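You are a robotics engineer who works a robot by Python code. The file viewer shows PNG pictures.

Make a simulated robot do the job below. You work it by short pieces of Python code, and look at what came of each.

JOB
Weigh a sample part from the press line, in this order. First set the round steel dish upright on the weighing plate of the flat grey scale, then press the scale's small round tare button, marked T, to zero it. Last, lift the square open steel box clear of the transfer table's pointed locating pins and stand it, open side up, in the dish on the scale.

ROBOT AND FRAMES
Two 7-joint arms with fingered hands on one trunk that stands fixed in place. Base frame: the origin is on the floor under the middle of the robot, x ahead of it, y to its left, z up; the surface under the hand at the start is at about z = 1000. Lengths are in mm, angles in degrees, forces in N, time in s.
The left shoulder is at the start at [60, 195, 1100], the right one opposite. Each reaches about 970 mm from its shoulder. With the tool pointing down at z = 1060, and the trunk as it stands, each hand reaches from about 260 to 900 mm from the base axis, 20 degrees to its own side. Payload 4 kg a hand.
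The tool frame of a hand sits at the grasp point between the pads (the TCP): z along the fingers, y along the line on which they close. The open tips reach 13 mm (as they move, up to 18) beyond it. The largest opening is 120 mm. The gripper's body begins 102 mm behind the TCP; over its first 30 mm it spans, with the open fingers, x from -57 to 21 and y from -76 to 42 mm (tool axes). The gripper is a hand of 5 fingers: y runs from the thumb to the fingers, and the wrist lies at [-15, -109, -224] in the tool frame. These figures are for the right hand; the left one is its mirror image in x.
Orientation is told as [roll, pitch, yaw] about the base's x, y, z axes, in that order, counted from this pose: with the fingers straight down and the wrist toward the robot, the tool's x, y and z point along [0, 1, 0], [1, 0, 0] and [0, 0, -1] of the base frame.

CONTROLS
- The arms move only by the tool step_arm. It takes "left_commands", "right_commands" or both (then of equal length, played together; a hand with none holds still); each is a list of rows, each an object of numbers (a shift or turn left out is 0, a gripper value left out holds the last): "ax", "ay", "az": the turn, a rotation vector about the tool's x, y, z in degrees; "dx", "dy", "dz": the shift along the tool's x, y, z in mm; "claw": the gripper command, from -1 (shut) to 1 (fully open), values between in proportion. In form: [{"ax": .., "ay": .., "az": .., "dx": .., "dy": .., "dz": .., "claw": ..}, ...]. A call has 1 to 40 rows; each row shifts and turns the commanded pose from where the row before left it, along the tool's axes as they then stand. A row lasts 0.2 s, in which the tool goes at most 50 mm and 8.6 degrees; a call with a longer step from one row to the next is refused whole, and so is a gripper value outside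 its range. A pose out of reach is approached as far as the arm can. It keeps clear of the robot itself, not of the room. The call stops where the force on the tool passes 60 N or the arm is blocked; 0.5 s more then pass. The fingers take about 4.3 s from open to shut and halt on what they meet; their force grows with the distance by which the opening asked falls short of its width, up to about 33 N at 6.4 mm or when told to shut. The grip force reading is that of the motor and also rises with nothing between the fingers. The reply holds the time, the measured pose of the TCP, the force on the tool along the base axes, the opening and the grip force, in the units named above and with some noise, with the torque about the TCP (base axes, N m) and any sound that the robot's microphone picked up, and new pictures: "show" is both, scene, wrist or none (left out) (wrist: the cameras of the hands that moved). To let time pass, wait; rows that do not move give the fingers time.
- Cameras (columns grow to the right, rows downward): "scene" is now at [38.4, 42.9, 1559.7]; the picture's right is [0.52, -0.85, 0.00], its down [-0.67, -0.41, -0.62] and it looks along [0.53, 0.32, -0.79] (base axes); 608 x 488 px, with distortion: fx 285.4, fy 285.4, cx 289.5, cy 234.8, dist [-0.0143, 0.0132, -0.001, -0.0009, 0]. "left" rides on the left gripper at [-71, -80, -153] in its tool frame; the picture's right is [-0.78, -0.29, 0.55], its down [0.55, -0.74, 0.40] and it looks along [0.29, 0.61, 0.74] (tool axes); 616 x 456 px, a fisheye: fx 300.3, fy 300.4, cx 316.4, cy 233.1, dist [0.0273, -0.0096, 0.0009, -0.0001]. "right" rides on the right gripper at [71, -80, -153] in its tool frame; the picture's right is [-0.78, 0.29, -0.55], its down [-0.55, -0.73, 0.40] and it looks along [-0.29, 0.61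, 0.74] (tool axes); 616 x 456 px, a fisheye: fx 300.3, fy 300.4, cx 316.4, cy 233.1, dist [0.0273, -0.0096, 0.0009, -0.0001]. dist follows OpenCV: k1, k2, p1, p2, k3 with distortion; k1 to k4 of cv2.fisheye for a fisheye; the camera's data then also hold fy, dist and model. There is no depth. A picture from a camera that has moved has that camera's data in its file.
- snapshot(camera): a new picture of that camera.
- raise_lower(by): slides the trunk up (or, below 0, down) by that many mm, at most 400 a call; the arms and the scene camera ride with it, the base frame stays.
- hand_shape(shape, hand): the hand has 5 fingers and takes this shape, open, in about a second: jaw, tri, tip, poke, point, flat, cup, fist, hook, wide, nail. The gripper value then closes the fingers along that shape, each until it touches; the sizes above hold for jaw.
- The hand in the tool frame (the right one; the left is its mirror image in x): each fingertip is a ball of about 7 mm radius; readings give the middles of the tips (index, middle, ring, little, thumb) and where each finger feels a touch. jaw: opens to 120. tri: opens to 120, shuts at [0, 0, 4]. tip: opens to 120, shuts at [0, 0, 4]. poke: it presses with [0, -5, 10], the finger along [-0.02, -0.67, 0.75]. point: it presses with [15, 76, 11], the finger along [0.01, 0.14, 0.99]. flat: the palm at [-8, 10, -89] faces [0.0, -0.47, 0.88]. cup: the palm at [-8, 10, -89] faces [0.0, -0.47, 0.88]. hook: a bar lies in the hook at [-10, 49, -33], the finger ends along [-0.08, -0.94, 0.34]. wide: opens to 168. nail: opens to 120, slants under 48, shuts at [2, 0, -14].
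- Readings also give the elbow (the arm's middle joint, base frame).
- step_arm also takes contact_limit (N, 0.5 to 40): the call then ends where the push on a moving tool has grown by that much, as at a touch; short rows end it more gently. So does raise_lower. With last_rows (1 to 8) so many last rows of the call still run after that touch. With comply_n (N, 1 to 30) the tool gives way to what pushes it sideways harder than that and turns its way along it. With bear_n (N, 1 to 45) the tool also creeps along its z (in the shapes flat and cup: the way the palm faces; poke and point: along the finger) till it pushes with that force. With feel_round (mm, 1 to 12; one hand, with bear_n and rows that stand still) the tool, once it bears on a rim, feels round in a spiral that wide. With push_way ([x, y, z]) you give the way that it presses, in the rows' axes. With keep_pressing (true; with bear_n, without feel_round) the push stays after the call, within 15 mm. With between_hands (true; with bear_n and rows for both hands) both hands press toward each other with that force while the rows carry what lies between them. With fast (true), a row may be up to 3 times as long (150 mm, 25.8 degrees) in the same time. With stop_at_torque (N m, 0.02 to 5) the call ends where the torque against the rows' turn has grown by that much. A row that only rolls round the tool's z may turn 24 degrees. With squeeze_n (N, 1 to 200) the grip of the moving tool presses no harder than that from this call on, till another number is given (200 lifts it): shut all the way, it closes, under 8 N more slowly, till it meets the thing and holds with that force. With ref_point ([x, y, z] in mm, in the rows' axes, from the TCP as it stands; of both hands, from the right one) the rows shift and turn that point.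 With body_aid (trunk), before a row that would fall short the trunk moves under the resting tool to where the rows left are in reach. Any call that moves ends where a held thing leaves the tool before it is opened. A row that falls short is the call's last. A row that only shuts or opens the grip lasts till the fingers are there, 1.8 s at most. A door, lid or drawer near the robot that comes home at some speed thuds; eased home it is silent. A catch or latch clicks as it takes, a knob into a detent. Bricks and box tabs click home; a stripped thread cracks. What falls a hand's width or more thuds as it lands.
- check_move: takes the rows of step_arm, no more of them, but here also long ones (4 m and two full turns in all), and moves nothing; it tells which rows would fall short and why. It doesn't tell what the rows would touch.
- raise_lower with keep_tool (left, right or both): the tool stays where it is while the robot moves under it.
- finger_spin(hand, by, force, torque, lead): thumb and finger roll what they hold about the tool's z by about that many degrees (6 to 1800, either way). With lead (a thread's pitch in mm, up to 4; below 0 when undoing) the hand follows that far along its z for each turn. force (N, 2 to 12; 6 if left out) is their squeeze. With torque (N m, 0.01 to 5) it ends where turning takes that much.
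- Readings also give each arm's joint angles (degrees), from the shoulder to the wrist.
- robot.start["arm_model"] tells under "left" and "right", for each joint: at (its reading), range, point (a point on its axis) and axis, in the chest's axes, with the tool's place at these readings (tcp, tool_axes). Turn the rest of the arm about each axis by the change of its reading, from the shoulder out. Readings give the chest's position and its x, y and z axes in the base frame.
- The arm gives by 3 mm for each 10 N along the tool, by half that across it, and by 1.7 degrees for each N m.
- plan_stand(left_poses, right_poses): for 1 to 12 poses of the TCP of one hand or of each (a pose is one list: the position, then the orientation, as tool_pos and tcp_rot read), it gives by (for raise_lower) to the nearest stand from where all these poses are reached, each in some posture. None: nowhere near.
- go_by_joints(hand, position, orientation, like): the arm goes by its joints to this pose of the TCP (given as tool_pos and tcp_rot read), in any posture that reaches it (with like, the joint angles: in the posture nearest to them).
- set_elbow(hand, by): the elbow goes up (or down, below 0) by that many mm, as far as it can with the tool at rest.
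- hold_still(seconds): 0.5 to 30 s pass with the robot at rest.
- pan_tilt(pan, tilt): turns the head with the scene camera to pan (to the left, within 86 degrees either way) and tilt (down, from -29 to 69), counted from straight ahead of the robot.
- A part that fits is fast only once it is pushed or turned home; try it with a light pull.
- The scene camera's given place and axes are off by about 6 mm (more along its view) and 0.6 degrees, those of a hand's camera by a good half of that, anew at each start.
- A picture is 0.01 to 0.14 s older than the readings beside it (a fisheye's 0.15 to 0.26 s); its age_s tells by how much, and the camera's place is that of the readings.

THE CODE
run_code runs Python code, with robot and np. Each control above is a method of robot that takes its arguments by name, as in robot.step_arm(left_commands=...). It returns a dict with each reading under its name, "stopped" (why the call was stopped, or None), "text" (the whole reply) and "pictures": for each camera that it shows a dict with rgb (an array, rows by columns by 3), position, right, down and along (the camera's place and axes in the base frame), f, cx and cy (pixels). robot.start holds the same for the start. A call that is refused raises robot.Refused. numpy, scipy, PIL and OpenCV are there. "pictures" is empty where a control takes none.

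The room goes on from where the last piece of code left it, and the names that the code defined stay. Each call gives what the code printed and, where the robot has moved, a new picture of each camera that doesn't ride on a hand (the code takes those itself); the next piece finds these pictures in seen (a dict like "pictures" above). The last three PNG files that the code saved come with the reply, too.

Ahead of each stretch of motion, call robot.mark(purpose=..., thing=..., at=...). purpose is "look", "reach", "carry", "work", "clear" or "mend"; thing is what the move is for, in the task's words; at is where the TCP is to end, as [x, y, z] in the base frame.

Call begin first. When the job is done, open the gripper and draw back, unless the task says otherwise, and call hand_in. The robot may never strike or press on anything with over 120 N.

Request:
begin()

```text
The code runs in /workdir/runs/start0.
t: 0.0
left_tool_pos: [324.2, 367.4, 1327.4]
left_tcp_rot: [-0.1, 0.0, 0.0]
left_contact_force: [-0.6, -0.4, -0.5]
left_ft_torque: [0.0, 0.02, 0.0]
left_opening: 119.7
left_grip_force: 0.0
left_shape: jaw
left_fingertips: [[-5.8, 67.5, 4.6], [11.2, 67.0, 4.3], [27.5, 68.5, 0.1], [43.0, 69.8, -17.9], [0.4, -66.3, 2.0]]
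left_joint angles: [0.4, -33.4, 6.3, 103.9, -16.9, 73.3, -1.2]
left_elbow: [-101.2, 299.3, 1398.6]
right_tool_pos: [558.8, 81.8, 1286.9]
right_tcp_rot: [0.0, 0.1, 0.0]
right_contact_force: [-0.6, -1.1, -1.1]
right_ft_torque: [-0.02, 0.02, 0.01]
right_opening: 119.6
right_grip_force: 0.1
right_shape: jaw
right_fingertips: [[6.3, 67.6, 5.0], [-10.9, 67.1, 4.7], [-28.1, 68.0, 0.6], [-43.3, 69.1, -18.0], [-0.6, -67.6, 1.4]]
right_joint angles: [-38.7, 24.8, 15.3, 80.1, -49.5, 72.0, 59.9]
right_elbow: [195.4, -185.9, 1427.5]
trunk travel left (down, up): [-522.0, 68.0]
chest position: [-0.6, 0.2, 1099.0]
chest axes: [[1.0, 0.0004, -0.0007], [-0.0004, 1.0, -0.0009], [0.0007, 0.0009, 1.0]]
head pan, tilt: [31.6, 51.7]
at 0 s; pictures: scene
```

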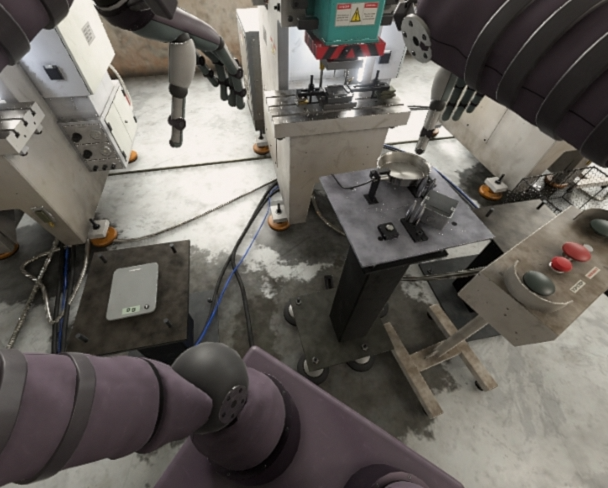

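```python
from PIL import Image
import cv2, json
print({k:(v if k not in('pictures','arm_model','text') else '...') for k,v in robot.start.items()})
print(robot.start['arm_model'])
def save(p,name,scale=2,crop=None):
    im=Image.fromarray(np.asarray(p['rgb']).astype(np.uint8))
    if crop: im=im.crop(crop)
    im=im.resize((int(im.width*scale),int(im.height*scale)),Image.LANCZOS)
    im.save(name)
P={}
for c in ['scene','left','right']:
    r=robot.snapshot(camera=c)
    p=r['pictures'][c]; P[c+'0']=p
    print({k:v for k,v in p.items() if k!='rgb'})
    save(p,c+'0.png')
```

```text
{'stopped': None, 'text': '...', 't': 0.0, 'left_tool_pos': [324.2, 367.4, 1327.4], 'left_tcp_rot': [-0.1, 0.0, 0.0], 'left_contact_force': [-0.6, -0.4, -0.5], 'left_ft_torque': [0.0, 0.02, 0.0], 'left_opening': 119.7, 'left_grip_force': 0.0, 'left_shape': 'jaw', 'left_fingertips': [[-5.8, 67.5, 4.6], [11.2, 67.0, 4.3], [27.5, 68.5, 0.1], [43.0, 69.8, -17.9], [0.4, -66.3, 2.0]], 'left_joint angles': [0.4, -33.4, 6.3, 103.9, -16.9, 73.3, -1.2], 'left_elbow': [-101.2, 299.3, 1398.6], 'right_tool_pos': [558.8, 81.8, 1286.9], 'right_tcp_rot': [0.0, 0.1, 0.0], 'right_contact_force': [-0.6, -1.1, -1.1], 'right_ft_torque': [-0.02, 0.02, 0.01], 'right_opening': 119.6, 'right_grip_force': 0.1, 'right_shape': 'jaw', 'right_fingertips': [[6.3, 67.6, 5.0], [-10.9, 67.1, 4.7], [-28.1, 68.0, 0.6], [-43.3, 69.1, -18.0], [-0.6, -67.6, 1.4]], 'right_joint angles': [-38.7, 24.8, 15.3, 80.1, -49.5, 72.0, 59.9], 'right_elbow': [195.4, -185.9, 1427.5], 'trunk travel left (down, up)': [-522.0, 68.0], 'chest position': [-0.6, 0.2, 1099.0], 'chest axes': [[1.0, 0.0004, -0.0007], [-0.0004, 1.0, -0.0009], [0.0007, 0.0009, 1.0]], 'head pan, tilt': [31.6, 51.7], 'pictures': '...', 'arm_model': '...'}
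{'left': {'at': [0.37, -33.44, 6.28, 103.85, -16.91, 73.26, -1.15], 'range': [[-129.0, 129.0], [-84.0, 118.0], [-147.0, 147.0], [2.0, 147.0], [-164.0, 164.0], [-115.0, 115.0], [-172.0, 172.0]], 'point': [[59.3, 136.8, -155.7], [59.2, 193.6, 0.5], [0.9, 223.4, 83.5], [-103.9, 296.4, 297.8], [-10.4, 309.7, 370.8], [214.1, 379.2, 453.5], [256.2, 379.3, 397.6]], 'axis': [[-0.0007, 0.342, 0.9397], [-0.0062, 0.9397, -0.342], [0.5516, -0.2821, -0.785], [0.0852, 0.9552, -0.2834], [-0.9377, -0.0193, -0.3469], [-0.0165, 0.9998, -0.0112], [-0.6024, -0.001, 0.7982]], 'slides': [False, False, False, False, False, False, False], 'tcp': [322.9, 364.5, 229.9], 'tool_axes': [[-0.0004, 1.0, 0.001], [1.0, 0.0004, 0.0007], [0.0007, 0.001, -1.0]]}, 'right': {'at': [-38.68, 24.82, 15.31, 80.15, -49.51, 72.03, 59.87], 'range': [[-129.0, 129.0], [-84.0, 118.0], [-147.0, 147.0], [2.0, 147.0], [-164.0, 164.0], [-115.0, 115.0], [-172.0, 172.0]], 'point': [[59.3, -138.5, -155.9], [59.2, -195.7, 0.1], [93.8, -202.6, 99.8], [193.9, -186.9, 327.7], [266.9, -101.7, 368.3], [448.0, 63.6, 412.2], [490.2, 63.7, 356.3]], 'axis': [[0.0007, 0.3438, -0.9391], [-0.6252, 0.733, 0.2679], [0.327, -0.0657, 0.9428], [-0.7901, 0.5283, 0.3108], [0.5668, 0.8228, 0.0423], [-0.6906, 0.5024, -0.5203], [0.6023, 0.0011, -0.7983]], 'slides': [False, False, False, False, False, False, False], 'tcp': [556.7, 78.9, 188.6], 'tool_axes': [[-0.0002, 1.0, 0.0012], [1.0, 0.0002, 0.0006], [0.0006, 0.0012, -1.0]]}}
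{'position': array([  38.4,   42.9, 1559.7]), 'right': array([ 5.245e-01, -8.514e-01,  4.000e-04]), 'down': array([-0.6689, -0.4123, -0.6185]), 'along': array([ 0.5268,  0.3241, -0.7858]), 'f': 285.4, 'cx': 289.5, 'cy': 234.8, 'fy': 285.4, 'dist': array([-0.0143,  0.0132, -0.001 , -0.0009,  0.    ]), 'model': 'radial', 'age_s': 0.051}
{'position': array([ 245.8,  296.8, 1480.4]), 'right': array([-0.2888, -0.7855, -0.5473]), 'down': array([-0.7353,  0.5481, -0.3987]), 'along': array([ 0.6132,  0.2873, -0.7359]), 'f': 300.3, 'cx': 316.4, 'cy': 233.1, 'fy': 300.4, 'dist': array([ 0.0273, -0.0096,  0.0009, -0.0001]), 'model': 'fisheye', 'age_s': 0.168}
{'position': array([ 478.5,  152.7, 1440.1]), 'right': array([ 0.2902, -0.7855,  0.5467]), 'down': array([-0.7356, -0.5484, -0.3976]), 'along': array([ 0.6121, -0.2868, -0.737 ]), 'f': 300.3, 'cx': 316.4, 'cy': 233.1, 'fy': 300.4, 'dist': array([ 0.0273, -0.0096,  0.0009, -0.0001]), 'model': 'fisheye', 'age_s': 0.151}
at 0 s; pictures: scene0.png, left0.png, right0.png
```

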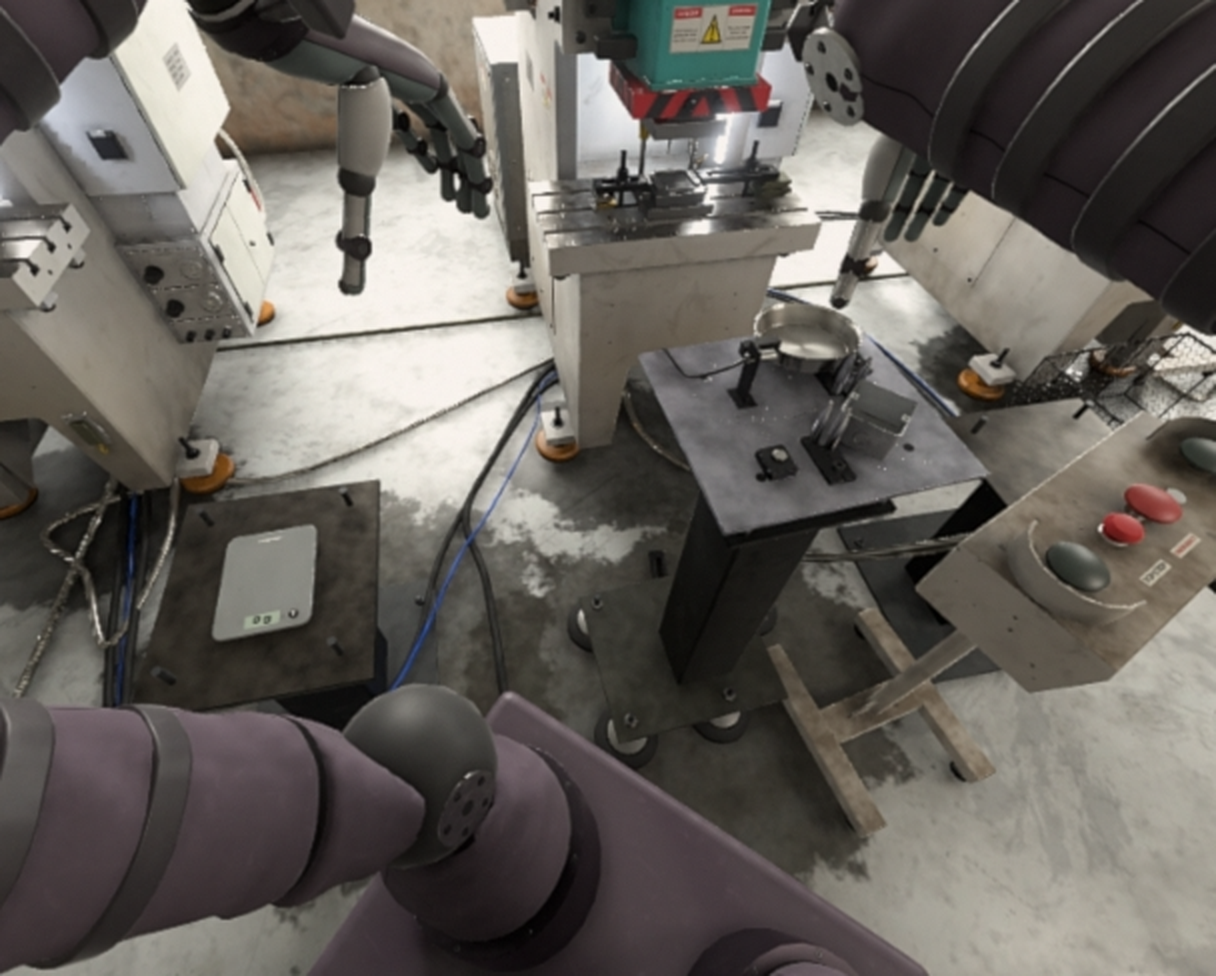

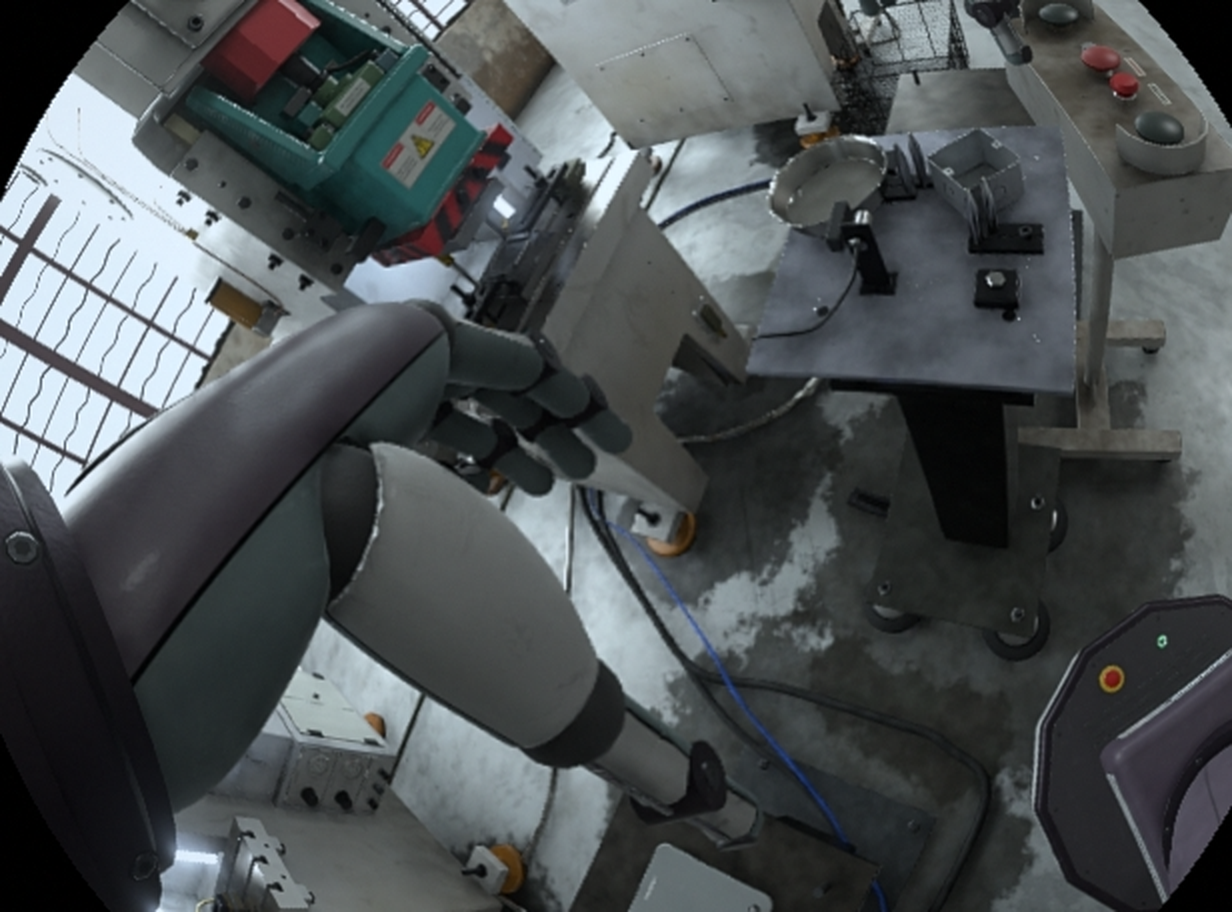

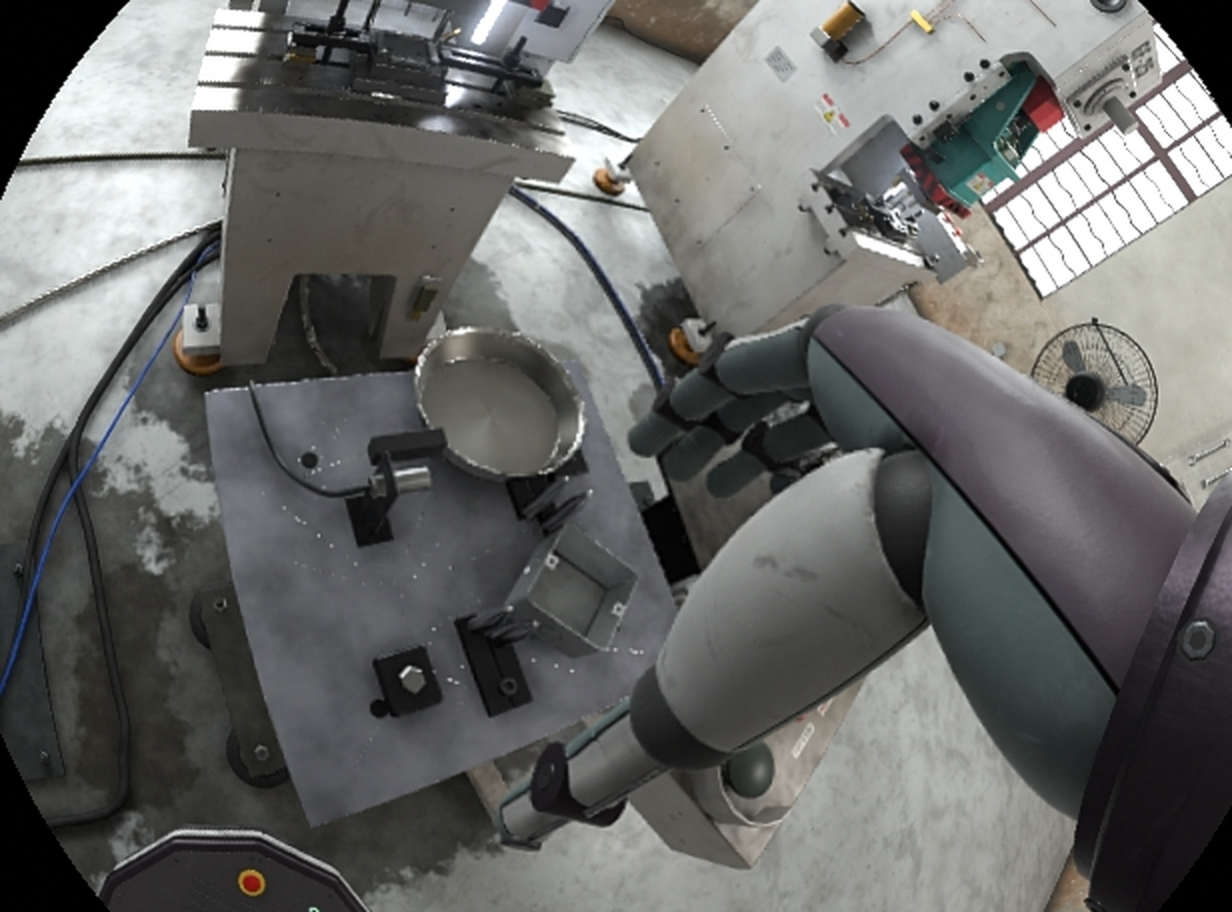

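```python
save(P['scene0'],'a.png',6,(310,135,500,280))
save(P['left0'],'b.png',6,(365,45,555,205))
save(P['right0'],'c.png',6,(160,150,350,370))
```

```text
at 0 s; pictures: a.png, b.png, c.png
```

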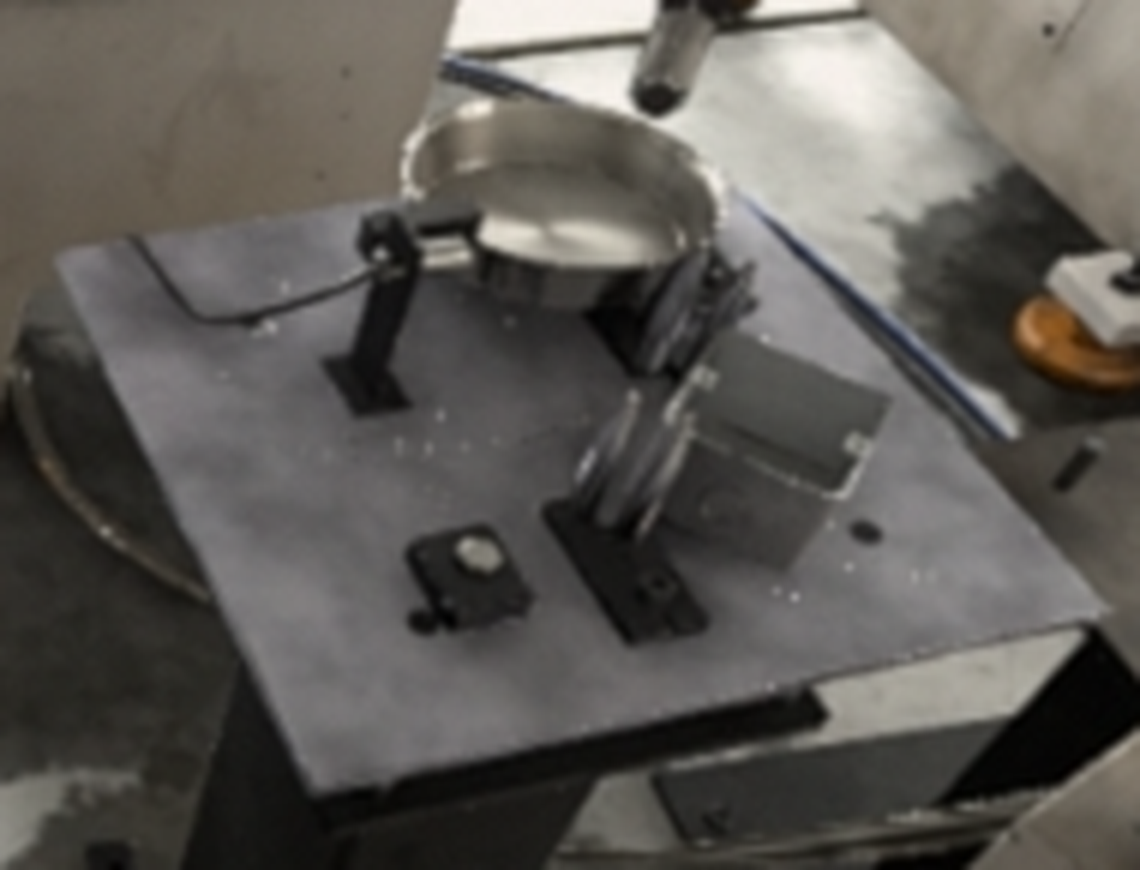

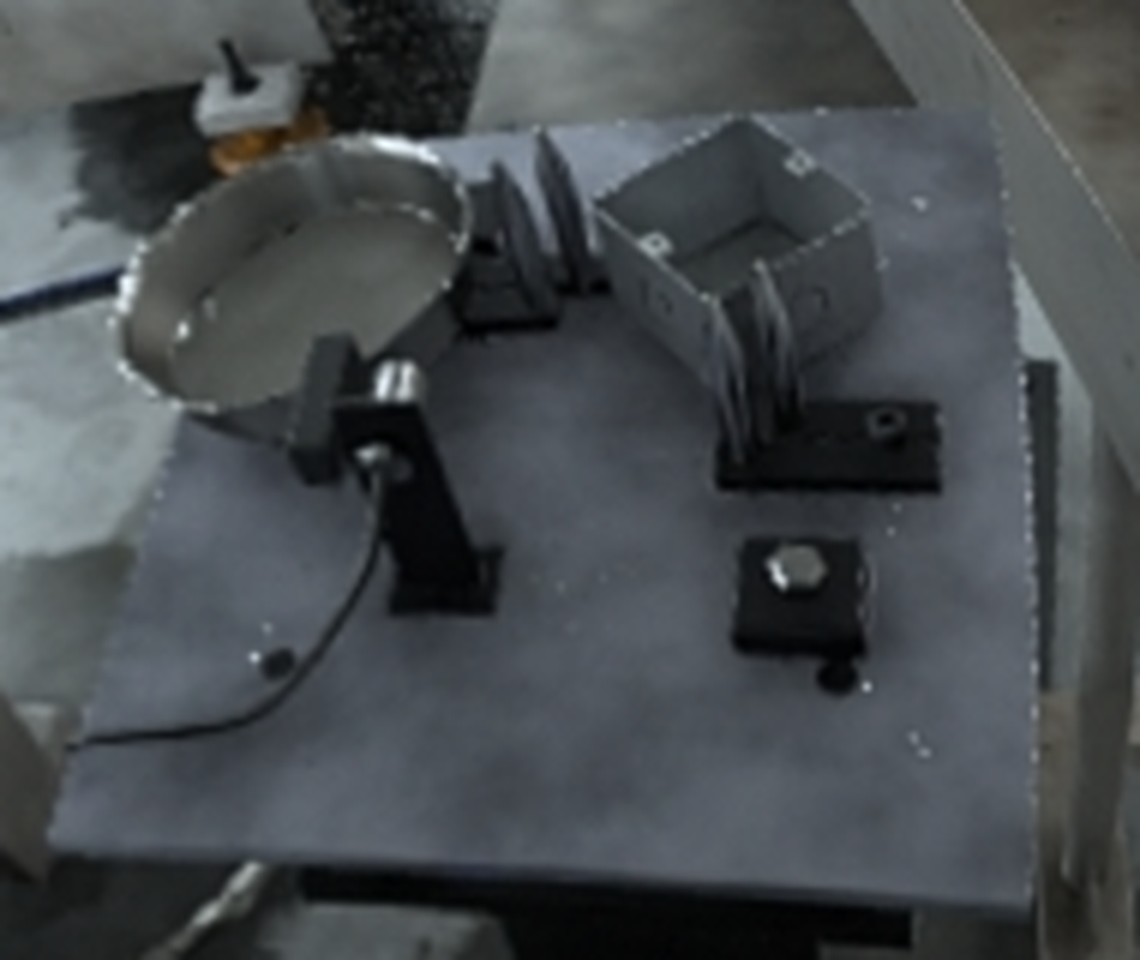

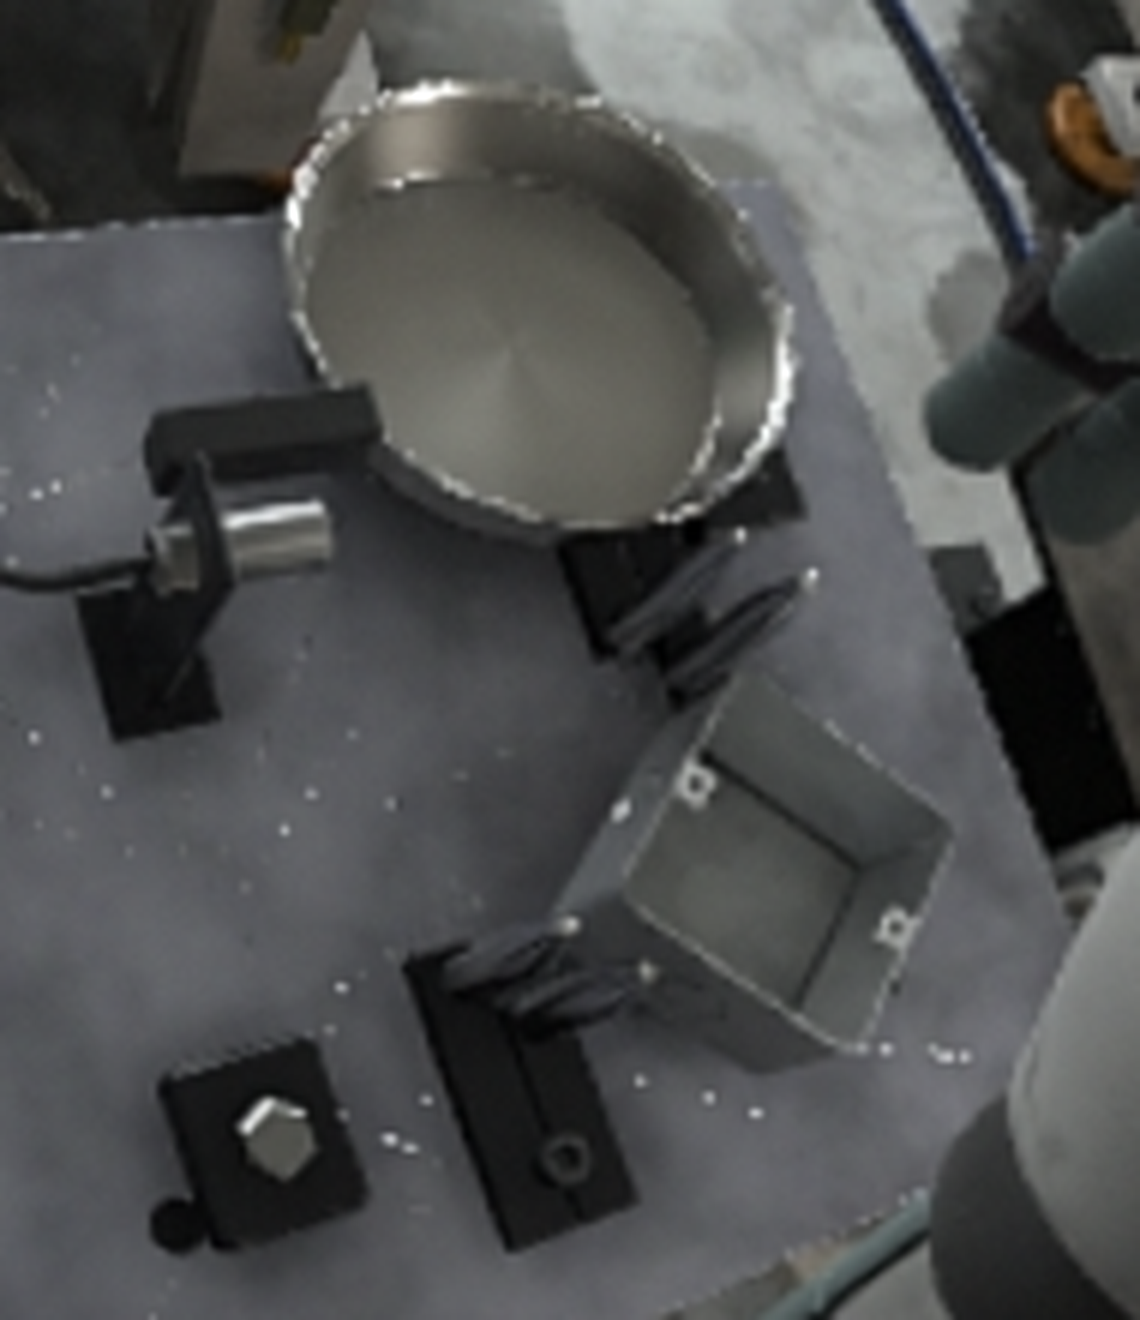

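```python
from scipy.spatial.transform import Rotation as Rot
from scipy.optimize import least_squares
np.set_printoptions(precision=1,suppress=True,linewidth=160)
def KD(p):
    return np.array([[p['f'],0,p['cx']],[0,p['fy'],p['cy']],[0,0,1.]]),np.array(p['dist'],float)
def RC(p):
    R=np.stack([p['right'],p['down'],p['along']],1).astype(float)
    u,s,vt=np.linalg.svd(R); return u@vt
def ray(p,uv):
    K,D=KD(p); a=np.array(uv,float).reshape(-1,1,2)
    if p['model']=='fisheye': n=cv2.fisheye.undistortPoints(a,K,D.reshape(4,1))
    else: n=cv2.undistortPoints(a,K,D)
    n=n.reshape(-1,2); d=np.c_[n,np.ones(len(n))]@RC(p).T
    d/=np.linalg.norm(d,axis=1)[:,None]
    return d if np.ndim(uv)>1 else d[0]
def proj(p,X):
    K,D=KD(p); X=np.array(X,float); Y=(X.reshape(-1,3)-p['position'])@RC(p)
    if p['model']=='fisheye':
        r=np.hypot(Y[:,0],Y[:,1]); th=np.arctan2(r,Y[:,2]); t2=th*th
        td=th*(1+D[0]*t2+D[1]*t2**2+D[2]*t2**3+D[3]*t2**4)
        uv=np.c_[K[0,0]*td*Y[:,0]/r+K[0,2],K[1,1]*td*Y[:,1]/r+K[1,2]]
    else:
        uv=cv2.projectPoints(Y.reshape(-1,1,3),np.zeros(3),np.zeros(3),K,D)[0].reshape(-1,2)
    return uv if X.ndim>1 else uv[0]
def onz(p,uv,z):
    d=ray(p,uv); o=np.array(p['position'])
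    if d.ndim==1: return o+d*(z-o[2])/d[2]
    return o+d*((z-o[2])/d[:,2])[:,None]
def tri(obs):
    A=np.zeros((3,3));b=np.zeros(3)
    for p,uv in obs:
        d=ray(p,uv);M=np.eye(3)-np.outer(d,d);A+=M;b+=M@p['position']
    X=np.linalg.solve(A,b)
    return X,[np.round(proj(p,X)-uv,1) for p,uv in obs]
def Z(uv,o,s): return (np.array(uv,float)+.5)/s-.5+np.array(o)
S=lambda *uv:(P['scene0'],Z(uv,(310,135),6))
L=lambda *uv:(P['left0'],Z(uv,(365,45),6))
R_=lambda *uv:(P['right0'],Z(uv,(160,150),6))
R2=lambda *uv:(P['right0'],Z(uv,(0,0),2))
pts={
'tab_farleft':[S(55,255),L(48,845),R2(206,393)],
'tab_nearleft':[S(313,790),L(1033,905),R2(311,826)],
'tab_nearright':[S(1108,612),L(990,108)],
'hole1':[S(424,622),L(836,677),R_(178,1225)],
'hole2':[S(246,322),L(277,662),R2(309,460)],
'hex':[S(480,553),L(797,567),R_(278,1138)],
'box_A':[S(722,335),L(598,208),R_(745,668)],
'box_B':[S(890,400),L(745,118),R_(953,825)],
'box_C':[S(838,497),L(868,212),R_(858,1050)],
'box_D':[S(668,420),L(712,300),R_(622,893)],
'ear1':[S(706,378),L(655,243),R_(695,785)],
'ear2':[S(857,444),L(799,163),R_(897,928)],
'pin1':[S(634,397),L(708,297),R_(569,925)],
'pin2':[S(690,420),L(760,265),R_(647,968)],
'pin3':[S(705,250),L(497,163),R_(739,535)],
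'pin4':[S(750,265),L(540,130),R_(810,575)],
'screw':[S(658,582),L(886,420),R_(566,1158)],
}
for k,o in pts.items():
    X,e=tri(o);print(k,X,e)
```

```text
tab_farleft [665.6 328.1 989.6] [array([-1.1, -2.8]), array([1.5, 2.6]), array([3.7, 2. ])]
tab_nearleft [436.1  90.5 988.2] [array([-1.3, -2.8]), array([1.1, 4.3]), array([6., 1.])]
tab_nearright [ 719.3 -178.7  970.3] [array([ 1.7, -1.8]), array([0.9, 2.2])]
hole1 [537.   83.5 988.4] [array([-1.7, -2.3]), array([1.6, 3.4]), array([5.4, 0.4])]
hole2 [671.5 224.5 990. ] [array([-1., -3.]), array([1.6, 3.6]), array([4.6, 1.8])]
hex [ 564.    74.7 1011.3] [array([-1.6, -2.1]), array([1.5, 3.2]), array([5.3, 0.4])]
box_A [ 733.7   20.8 1027. ] [array([-0.3, -2. ]), array([0.3, 3.3]), array([3.8, 1.5])]
box_B [ 727.3  -53.4 1028.8] [array([-0.4, -1.7]), array([1.1, 3.1]), array([3.3, 0.1])]
box_C [ 651.3  -45.8 1031.9] [array([-0.7, -1.5]), array([1.8, 2.7]), array([ 3.1, -0.8])]
box_D [ 655.    28.8 1035.3] [array([-1.3, -1.8]), array([1.2, 3.2]), array([4.8, 0.5])]
ear1 [ 693.9   21.7 1032.6] [array([-1.1, -2.1]), array([1.4, 3.5]), array([4.8, 0.3])]
ear2 [ 688.4  -46.  1031.8] [array([-0.5, -1.8]), array([1.4, 3.3]), array([ 3.6, -0.2])]
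pin1 [ 629.8   45.6 1062.9] [array([-1.2, -2.2]), array([1.8, 3.7]), array([5.2, 0.2])]
pin2 [ 631.2   22.4 1060.4] [array([-1.4, -2.1]), array([1.4, 3.8]), array([5.7, 0.5])]
pin3 [ 752.8   44.7 1053.5] [array([-0.7, -2.3]), array([0.9, 3.7]), array([4.6, 1.3])]
pin4 [ 753.    23.2 1054.8] [array([-0. , -2.5]), array([0.8, 3.9]), array([3.9, 1.3])]
screw [ 596.7    4.7 1002.2] [array([-1.3, -1.9]), array([1.5, 3.4]), array([4.7, 0. ])]
at 0 s; pictures: none, as the robot has not moved
```

```python
save(P['scene0'],'a.png',7,(55,225,215,370))
save(P['left0'],'b.png',6,(270,350,490,456))
save(P['right0'],'c.png',6,(0,250,190,456))
```

```text
at 0 s; pictures: a.png, b.png, c.png
```

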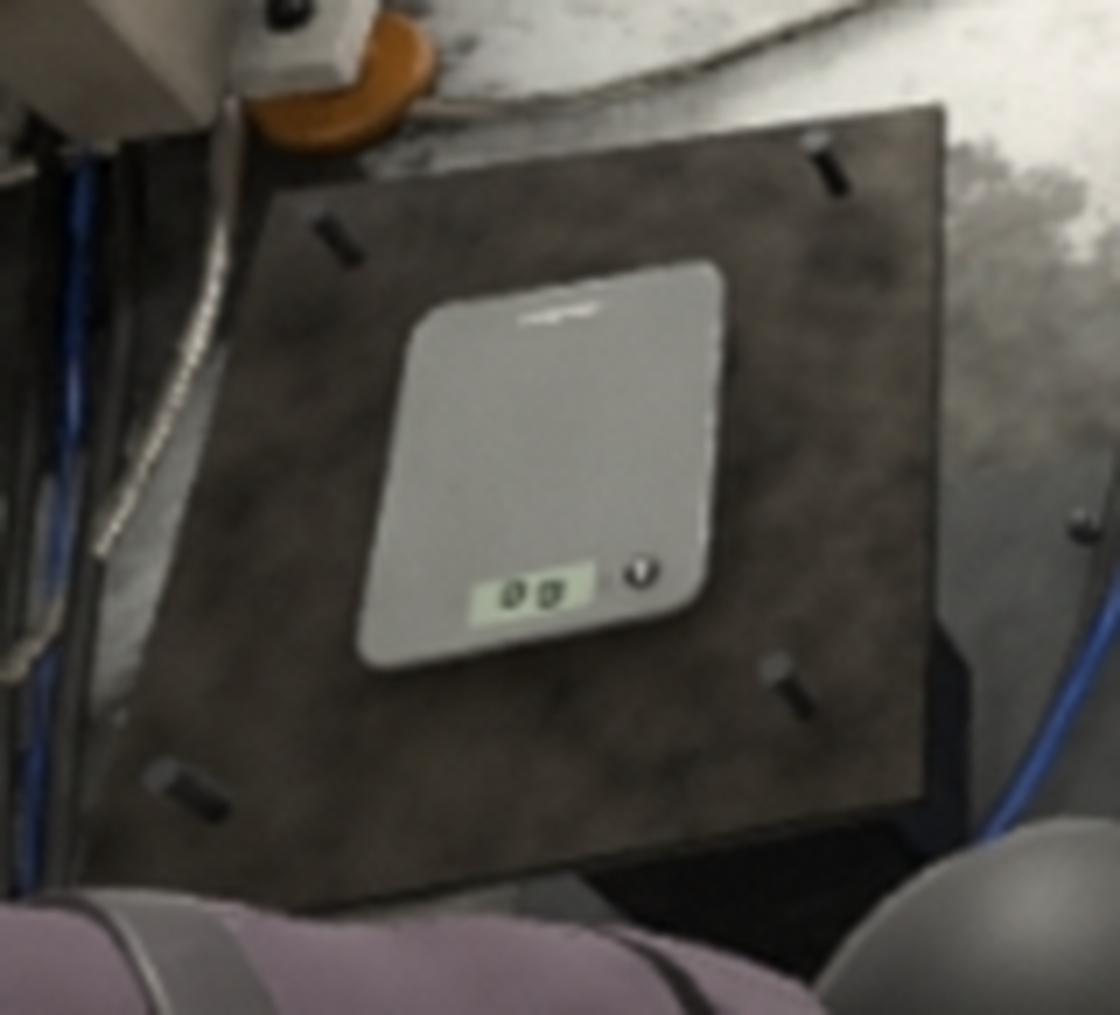

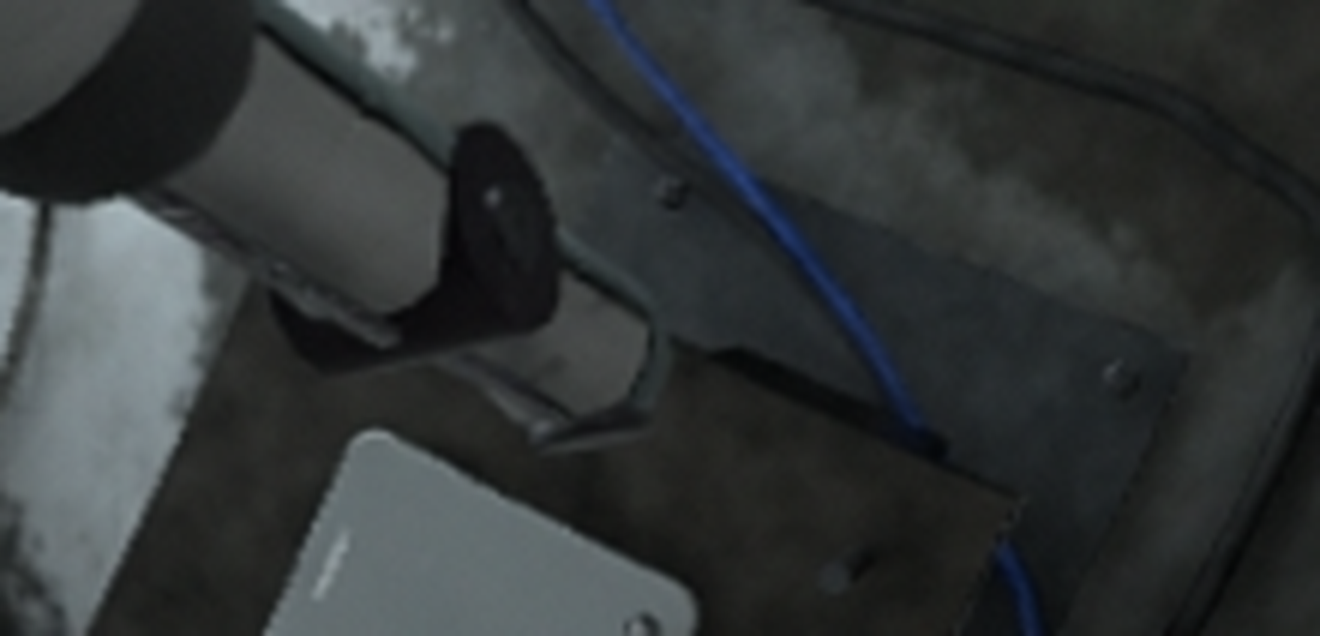

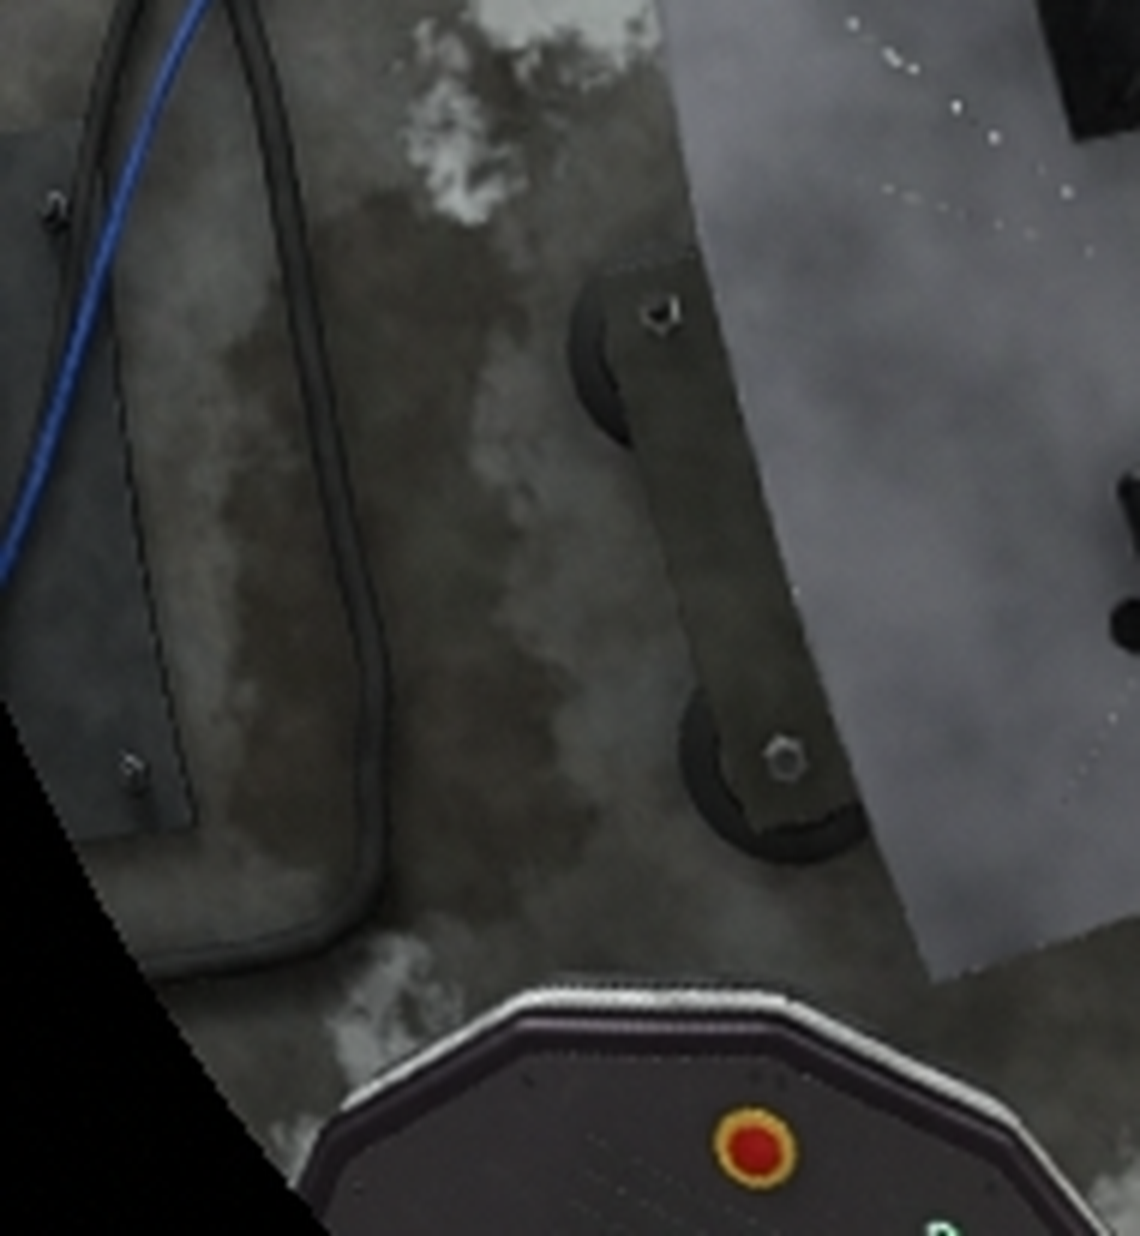

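```python
S7=lambda *uv:(P['scene0'],Z(uv,(55,225),7))
L7=lambda *uv:(P['left0'],Z(uv,(270,350),6))
R7=lambda *uv:(P['right0'],Z(uv,(0,250),6))
S2=lambda *uv:(P['scene0'],Z(uv,(0,0),2))
L2=lambda *uv:(P['left0'],Z(uv,(0,0),2))
pts.update({
'T':[S7(643,572),L7(641,630)],
'logo':[S7(558,314),L7(331,565)],
'sc_farright':[S7(716,265),L7(362,432)],
'sc_nearright':[S7(700,598),L7(693,595)],
'peg_top':[S7(777,667),L7(835,577)],
'stand_nr':[S7(924,797),L7(1021,498)],
'bolt1':[S7(1083,525),L7(671,190),R7(55,210)],
'bolt2':[L7(1120,375),R7(133,772)],
'nut1':[S2(597,603),L2(884,588),R7(660,313)],
'nut2':[S2(631,721),L2(1017,614),R7(784,758)],
'nut3':[S2(729,694),L2(1038,501)],
'estop':[L2(1112,678),R7(755,1148)],
'foot_top':[S2(559,404),L2(640,517),R2(201,308)],
})
for k in ['scene0','left0','right0']: P[k]['name']=k; P[k]['cam']=k[:-1]
def corr(p,x):
    q=dict(p); R=RC(p); R2_=R@Rot.from_rotvec(np.radians(x[3:6])).as_matrix()
    q['position']=np.array(p['position'])+R@x[:3]; q['right'],q['down'],q['along']=R2_.T
    return q
cams=['scene','left','right']
def BA(pts,extra=None,verbose=True):
    ks=list(pts); X0=np.array([tri(pts[k])[0] for k in ks])
    def f(v):
        C={c:v[6*i:6*i+6] for i,c in enumerate(cams)}; X=v[18:].reshape(-1,3); r=[];cache={}
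        for k,x in zip(ks,X):
            for p,uv in pts[k]:
                if p['name'] not in cache: cache[p['name']]=corr(p,C[p['cam']])
                r+=list((proj(cache[p['name']],x)-uv)/0.6)
        r+=list(C['scene']/np.array([4,4,6,.5,.5,.5]))
        r+=list(C['left']/np.array([2.5,2.5,3.5,.35,.35,.35]))+list(C['right']/np.array([2.5,2.5,3.5,.35,.35,.35]))
        if extra: r+=list(extra(dict(zip(ks,X))))
        return np.array(r)
    s=least_squares(f,np.r_[np.zeros(18),X0.ravel()],loss='soft_l1',f_scale=2,x_scale='jac')
    C={c:s.x[6*i:6*i+6] for i,c in enumerate(cams)}; X=dict(zip(ks,s.x[18:].reshape(-1,3)))
    if verbose:
        for c in cams: print(c,np.round(C[c],2).tolist())
        for k in ks: print(k,X[k],[np.round(proj(corr(p,C[p['cam']]),X[k])-uv,1).tolist() for p,uv in pts[k]])
    return C,X
def ex(X):
    z=np.array([X[k][2] for k in ['tab_farleft','tab_nearleft','tab_nearright','hole1','hole2']])
    z2=np.array([X[k][2] for k in ['box_A','box_B','box_C','box_D','ear1','ear2']])
    z3=np.array([X[k][2] for k in ['T','logo','sc_farright','sc_nearright']])
    z4=np.array([X['pin%d'%k][2] for k in [1,2,3,4]])
    return np.r_[z-z.mean(),z2-z2.mean(),z3-z3.mean(),z4-z4.mean()]/1.0
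C,X=BA(pts,ex)
```

```text
scene [-3.1, -5.22, 5.67, 0.54, -0.05, -0.6]
left [-1.61, 2.27, 0.38, -0.09, 0.11, 0.01]
right [4.33, 2.92, 2.93, 0.28, -0.12, -0.0]
tab_farleft [661.9 328.4 999.4] [[0.5, -0.2], [0.4, -0.1], [-0.4, -0.3]]
tab_nearleft [436.8  94.8 999.5] [[-0.0, -0.5], [-0.4, 0.3], [0.3, 0.4]]
tab_nearright [ 696.9 -154.5  999.6] [[-0.2, -0.1], [0.2, -0.2]]
hole1 [ 535.    88.1 1000. ] [[-0.4, 0.4], [0.2, 0.1], [0.2, -0.3]]
hole2 [ 667.6  226.7 1000. ] [[0.5, -0.3], [0.4, 1.0], [0.1, -0.3]]
hex [ 560.5   80.  1024.5] [[-0.3, 0.2], [0.2, -0.3], [-0.0, -0.1]]
box_A [ 718.4   30.9 1049.5] [[0.4, -0.5], [-1.0, -0.5], [-0.4, 1.0]]
box_B [ 713.   -40.5 1049.9] [[0.0, 0.0], [-0.3, -0.3], [-0.1, 0.2]]
box_C [ 642.2  -35.1 1050. ] [[0.1, 0.4], [0.4, -0.9], [-0.6, -0.3]]
box_D [ 647.5   36.3 1050.3] [[-0.2, 0.5], [-0.2, 0.0], [0.2, -0.1]]
ear1 [ 683.3   30.3 1050.2] [[-0.3, 0.1], [0.1, 0.3], [0.3, -0.1]]
ear2 [ 677.7  -34.7 1050.1] [[0.1, 0.2], [-0.0, -0.0], [-0.1, -0.1]]
pin1 [ 623.5   52.  1076.2] [[0.1, 0.3], [0.4, 0.4], [0.1, -0.5]]
pin2 [ 623.7   30.7 1075.8] [[-0.4, -0.1], [-0.1, 0.3], [0.5, 0.1]]
pin3 [ 735.7   54.1 1075.3] [[-0.1, -0.7], [-0.2, -0.1], [0.0, 0.4]]
pin4 [ 737.2   33.1 1075.5] [[0.7, -0.8], [-0.4, 0.3], [-0.2, 0.5]]
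screw [ 591.3   12.8 1018.2] [[-0.3, 0.2], [-0.0, -0.2], [0.1, 0.0]]
T [149.4 745.2 549.7] [[-0.1, 0.2], [-0.1, -0.2]]
logo [234.8 914.7 549.6] [[0.5, 0.1], [-0.3, 0.4]]
sc_farright [306.5 865.2 549.7] [[-0.2, 0.2], [-0.0, -0.2]]
sc_nearright [157.4 710.  549.5] [[-0.1, -0.4], [0.3, 0.1]]
peg_top [146.8 620.2 591.9] [[-0.1, -0.0], [0.0, -0.1]]
stand_nr [144.1 534.6 542.8] [[-0.0, 0.0], [0.0, -0.0]]
bolt1 [438.5 843.   -0.2] [[0.6, -0.1], [-0.1, 0.5], [-0.0, -0.0]]
bolt2 [144.7 560.2  11.4] [[0.1, 0.0], [-0.0, -0.1]]
nut1 [653.9 366.9 127. ] [[-0.1, 0.1], [0.0, -0.1], [-0.1, -0.0]]
nut2 [439.6 143.3 119.5] [[-0.3, -0.3], [0.0, 0.3], [0.6, 0.1]]
nut3 [619.3 -33.4 134.2] [[0.4, -0.2], [0.0, 0.4]]
estop [212.9  62.2 246.6] [[-0.2, -0.0], [0.1, 0.2]]
foot_top [1161.2  829.8  193.6] [[-0.9, 2.0], [0.2, -2.2], [-0.4, -0.5]]
at 0 s; pictures: none, as the robot has not moved
```

```python
Q={k:corr(P[k],C[P[k]['cam']]) for k in ['scene0','left0','right0']}
rim={'scene0':[Z(u,(310,135),6) for u in [(405,180),(415,140),(470,108),(540,103),(620,120),(690,158),(720,195),(708,238),(660,263),(600,268),(540,263)]],
'left0':[Z(u,(365,45),6) for u in [(120,320),(135,265),(190,205),(290,153),(360,142),(430,158),(465,205),(455,262),(400,325),(200,410),(150,392),(125,360)]],
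'right0':[Z(u,(160,150),6) for u in [(290,230),(305,170),(350,120),(420,92),(520,92),(600,107),(680,160),(745,230),(783,320),(783,400),(745,470),(680,513),(590,528),(510,512),(440,480),(330,375),(298,310)]]}
def fitcirc(rim,Q,x0):
    def f(v):
        r=[]
        for k,u in rim.items():
            Y=onz(Q[k],np.array(u),v[2]); r+=list(np.hypot(Y[:,0]-v[0],Y[:,1]-v[1])-v[3])
        return np.array(r)
    s=least_squares(f,x0); return s.x,s.fun
v,r=fitcirc(rim,Q,[790,130,1040,75]);print(v,r)
print('bottom centre',onz(Q['right0'],Z((512,350),(160,150),6),1001),onz(Q['scene0'],Z((560,232),(310,135),6),1001))
print(tri([(Q['right0'],Z((512,350),(160,150),6)),(Q['scene0'],Z((560,232),(310,135),6))]))
bot={'right0':[Z(u,(160,150),6) for u in [(400,183),(480,177),(550,183),(640,235),(695,300),(718,400),(700,470)]],
'left0':[Z(u,(365,45),6) for u in [(172,370),(185,328),(212,298),(290,232),(370,205),(425,215)]]}
print(fitcirc(bot,Q,[790,130,1005,65]))
def ortho(p,z,xr,yr,s):
    xs=np.arange(xr[1],xr[0],-1/s); ys=np.arange(yr[1],yr[0],-1/s)
    XX,YY=np.meshgrid(xs,ys,indexing='ij')
    uv=proj(p,np.c_[XX.ravel(),YY.ravel(),np.full(XX.size,z)]).reshape(XX.shape+(2,)).astype(np.float32)
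    im=cv2.remap(np.asarray(p['rgb']).astype(np.uint8),uv[...,0],uv[...,1],cv2.INTER_CUBIC).copy()
    for x in range(int(np.ceil(xr[0]/50)*50),int(xr[1]),50):
        for y in range(int(np.ceil(yr[0]/50)*50),int(yr[1]),50):
            c=(int((yr[1]-y)*s),int((xr[1]-x)*s)); cv2.drawMarker(im,c,(255,255,0),cv2.MARKER_CROSS,8)
        cv2.putText(im,str(x),(2,int((xr[1]-x)*s)),0,.45,(0,255,0),1)
    for y in range(int(np.ceil(yr[0]/50)*50),int(yr[1]),50): cv2.putText(im,str(y),(int((yr[1]-y)*s)-12,12),0,.45,(0,255,0),1)
    return im
Image.fromarray(ortho(Q['right0'],1000,(420,960),(-180,350),2)).save('a.png')
Image.fromarray(ortho(Q['scene0'],550,(-120,520),(500,1140),1.6)).save('b.png')
```

```text
[ 788.3  126.2 1046.6   70.8] [ 5.   1.  -5.  -8.3 -6.9 -0.8  3.5  1.  -3.3 -6.8 -5.  -1.6 -1.9 -2.   1.7  4.1  4.5  1.  -3.5 -7.4  5.8  4.7  1.7  2.9  3.7  2.3 -0.7 -3.5 -0.1  0.1  2.7
  4.2  4.3  2.7  0.8 -0.5 -1.5 -1.4  0.6  2.2]
bottom centre [ 798.2  123.4 1001. ] [ 813.   120.3 1001. ]
(array([ 787.1,  121.1, 1018.3]), [array([1.9, 0.5]), array([-1.2,  0. ])])
(array([ 787.9,  119.3, 1013.7,   64.6]), array([ 1.7, -1.3,  1.4,  1.7,  2. , -1.3, -3.3,  2.6, -0.8, -5.9, -1.8,  3.9,  1.2]))
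at 0 s; pictures: a.png, b.png
```

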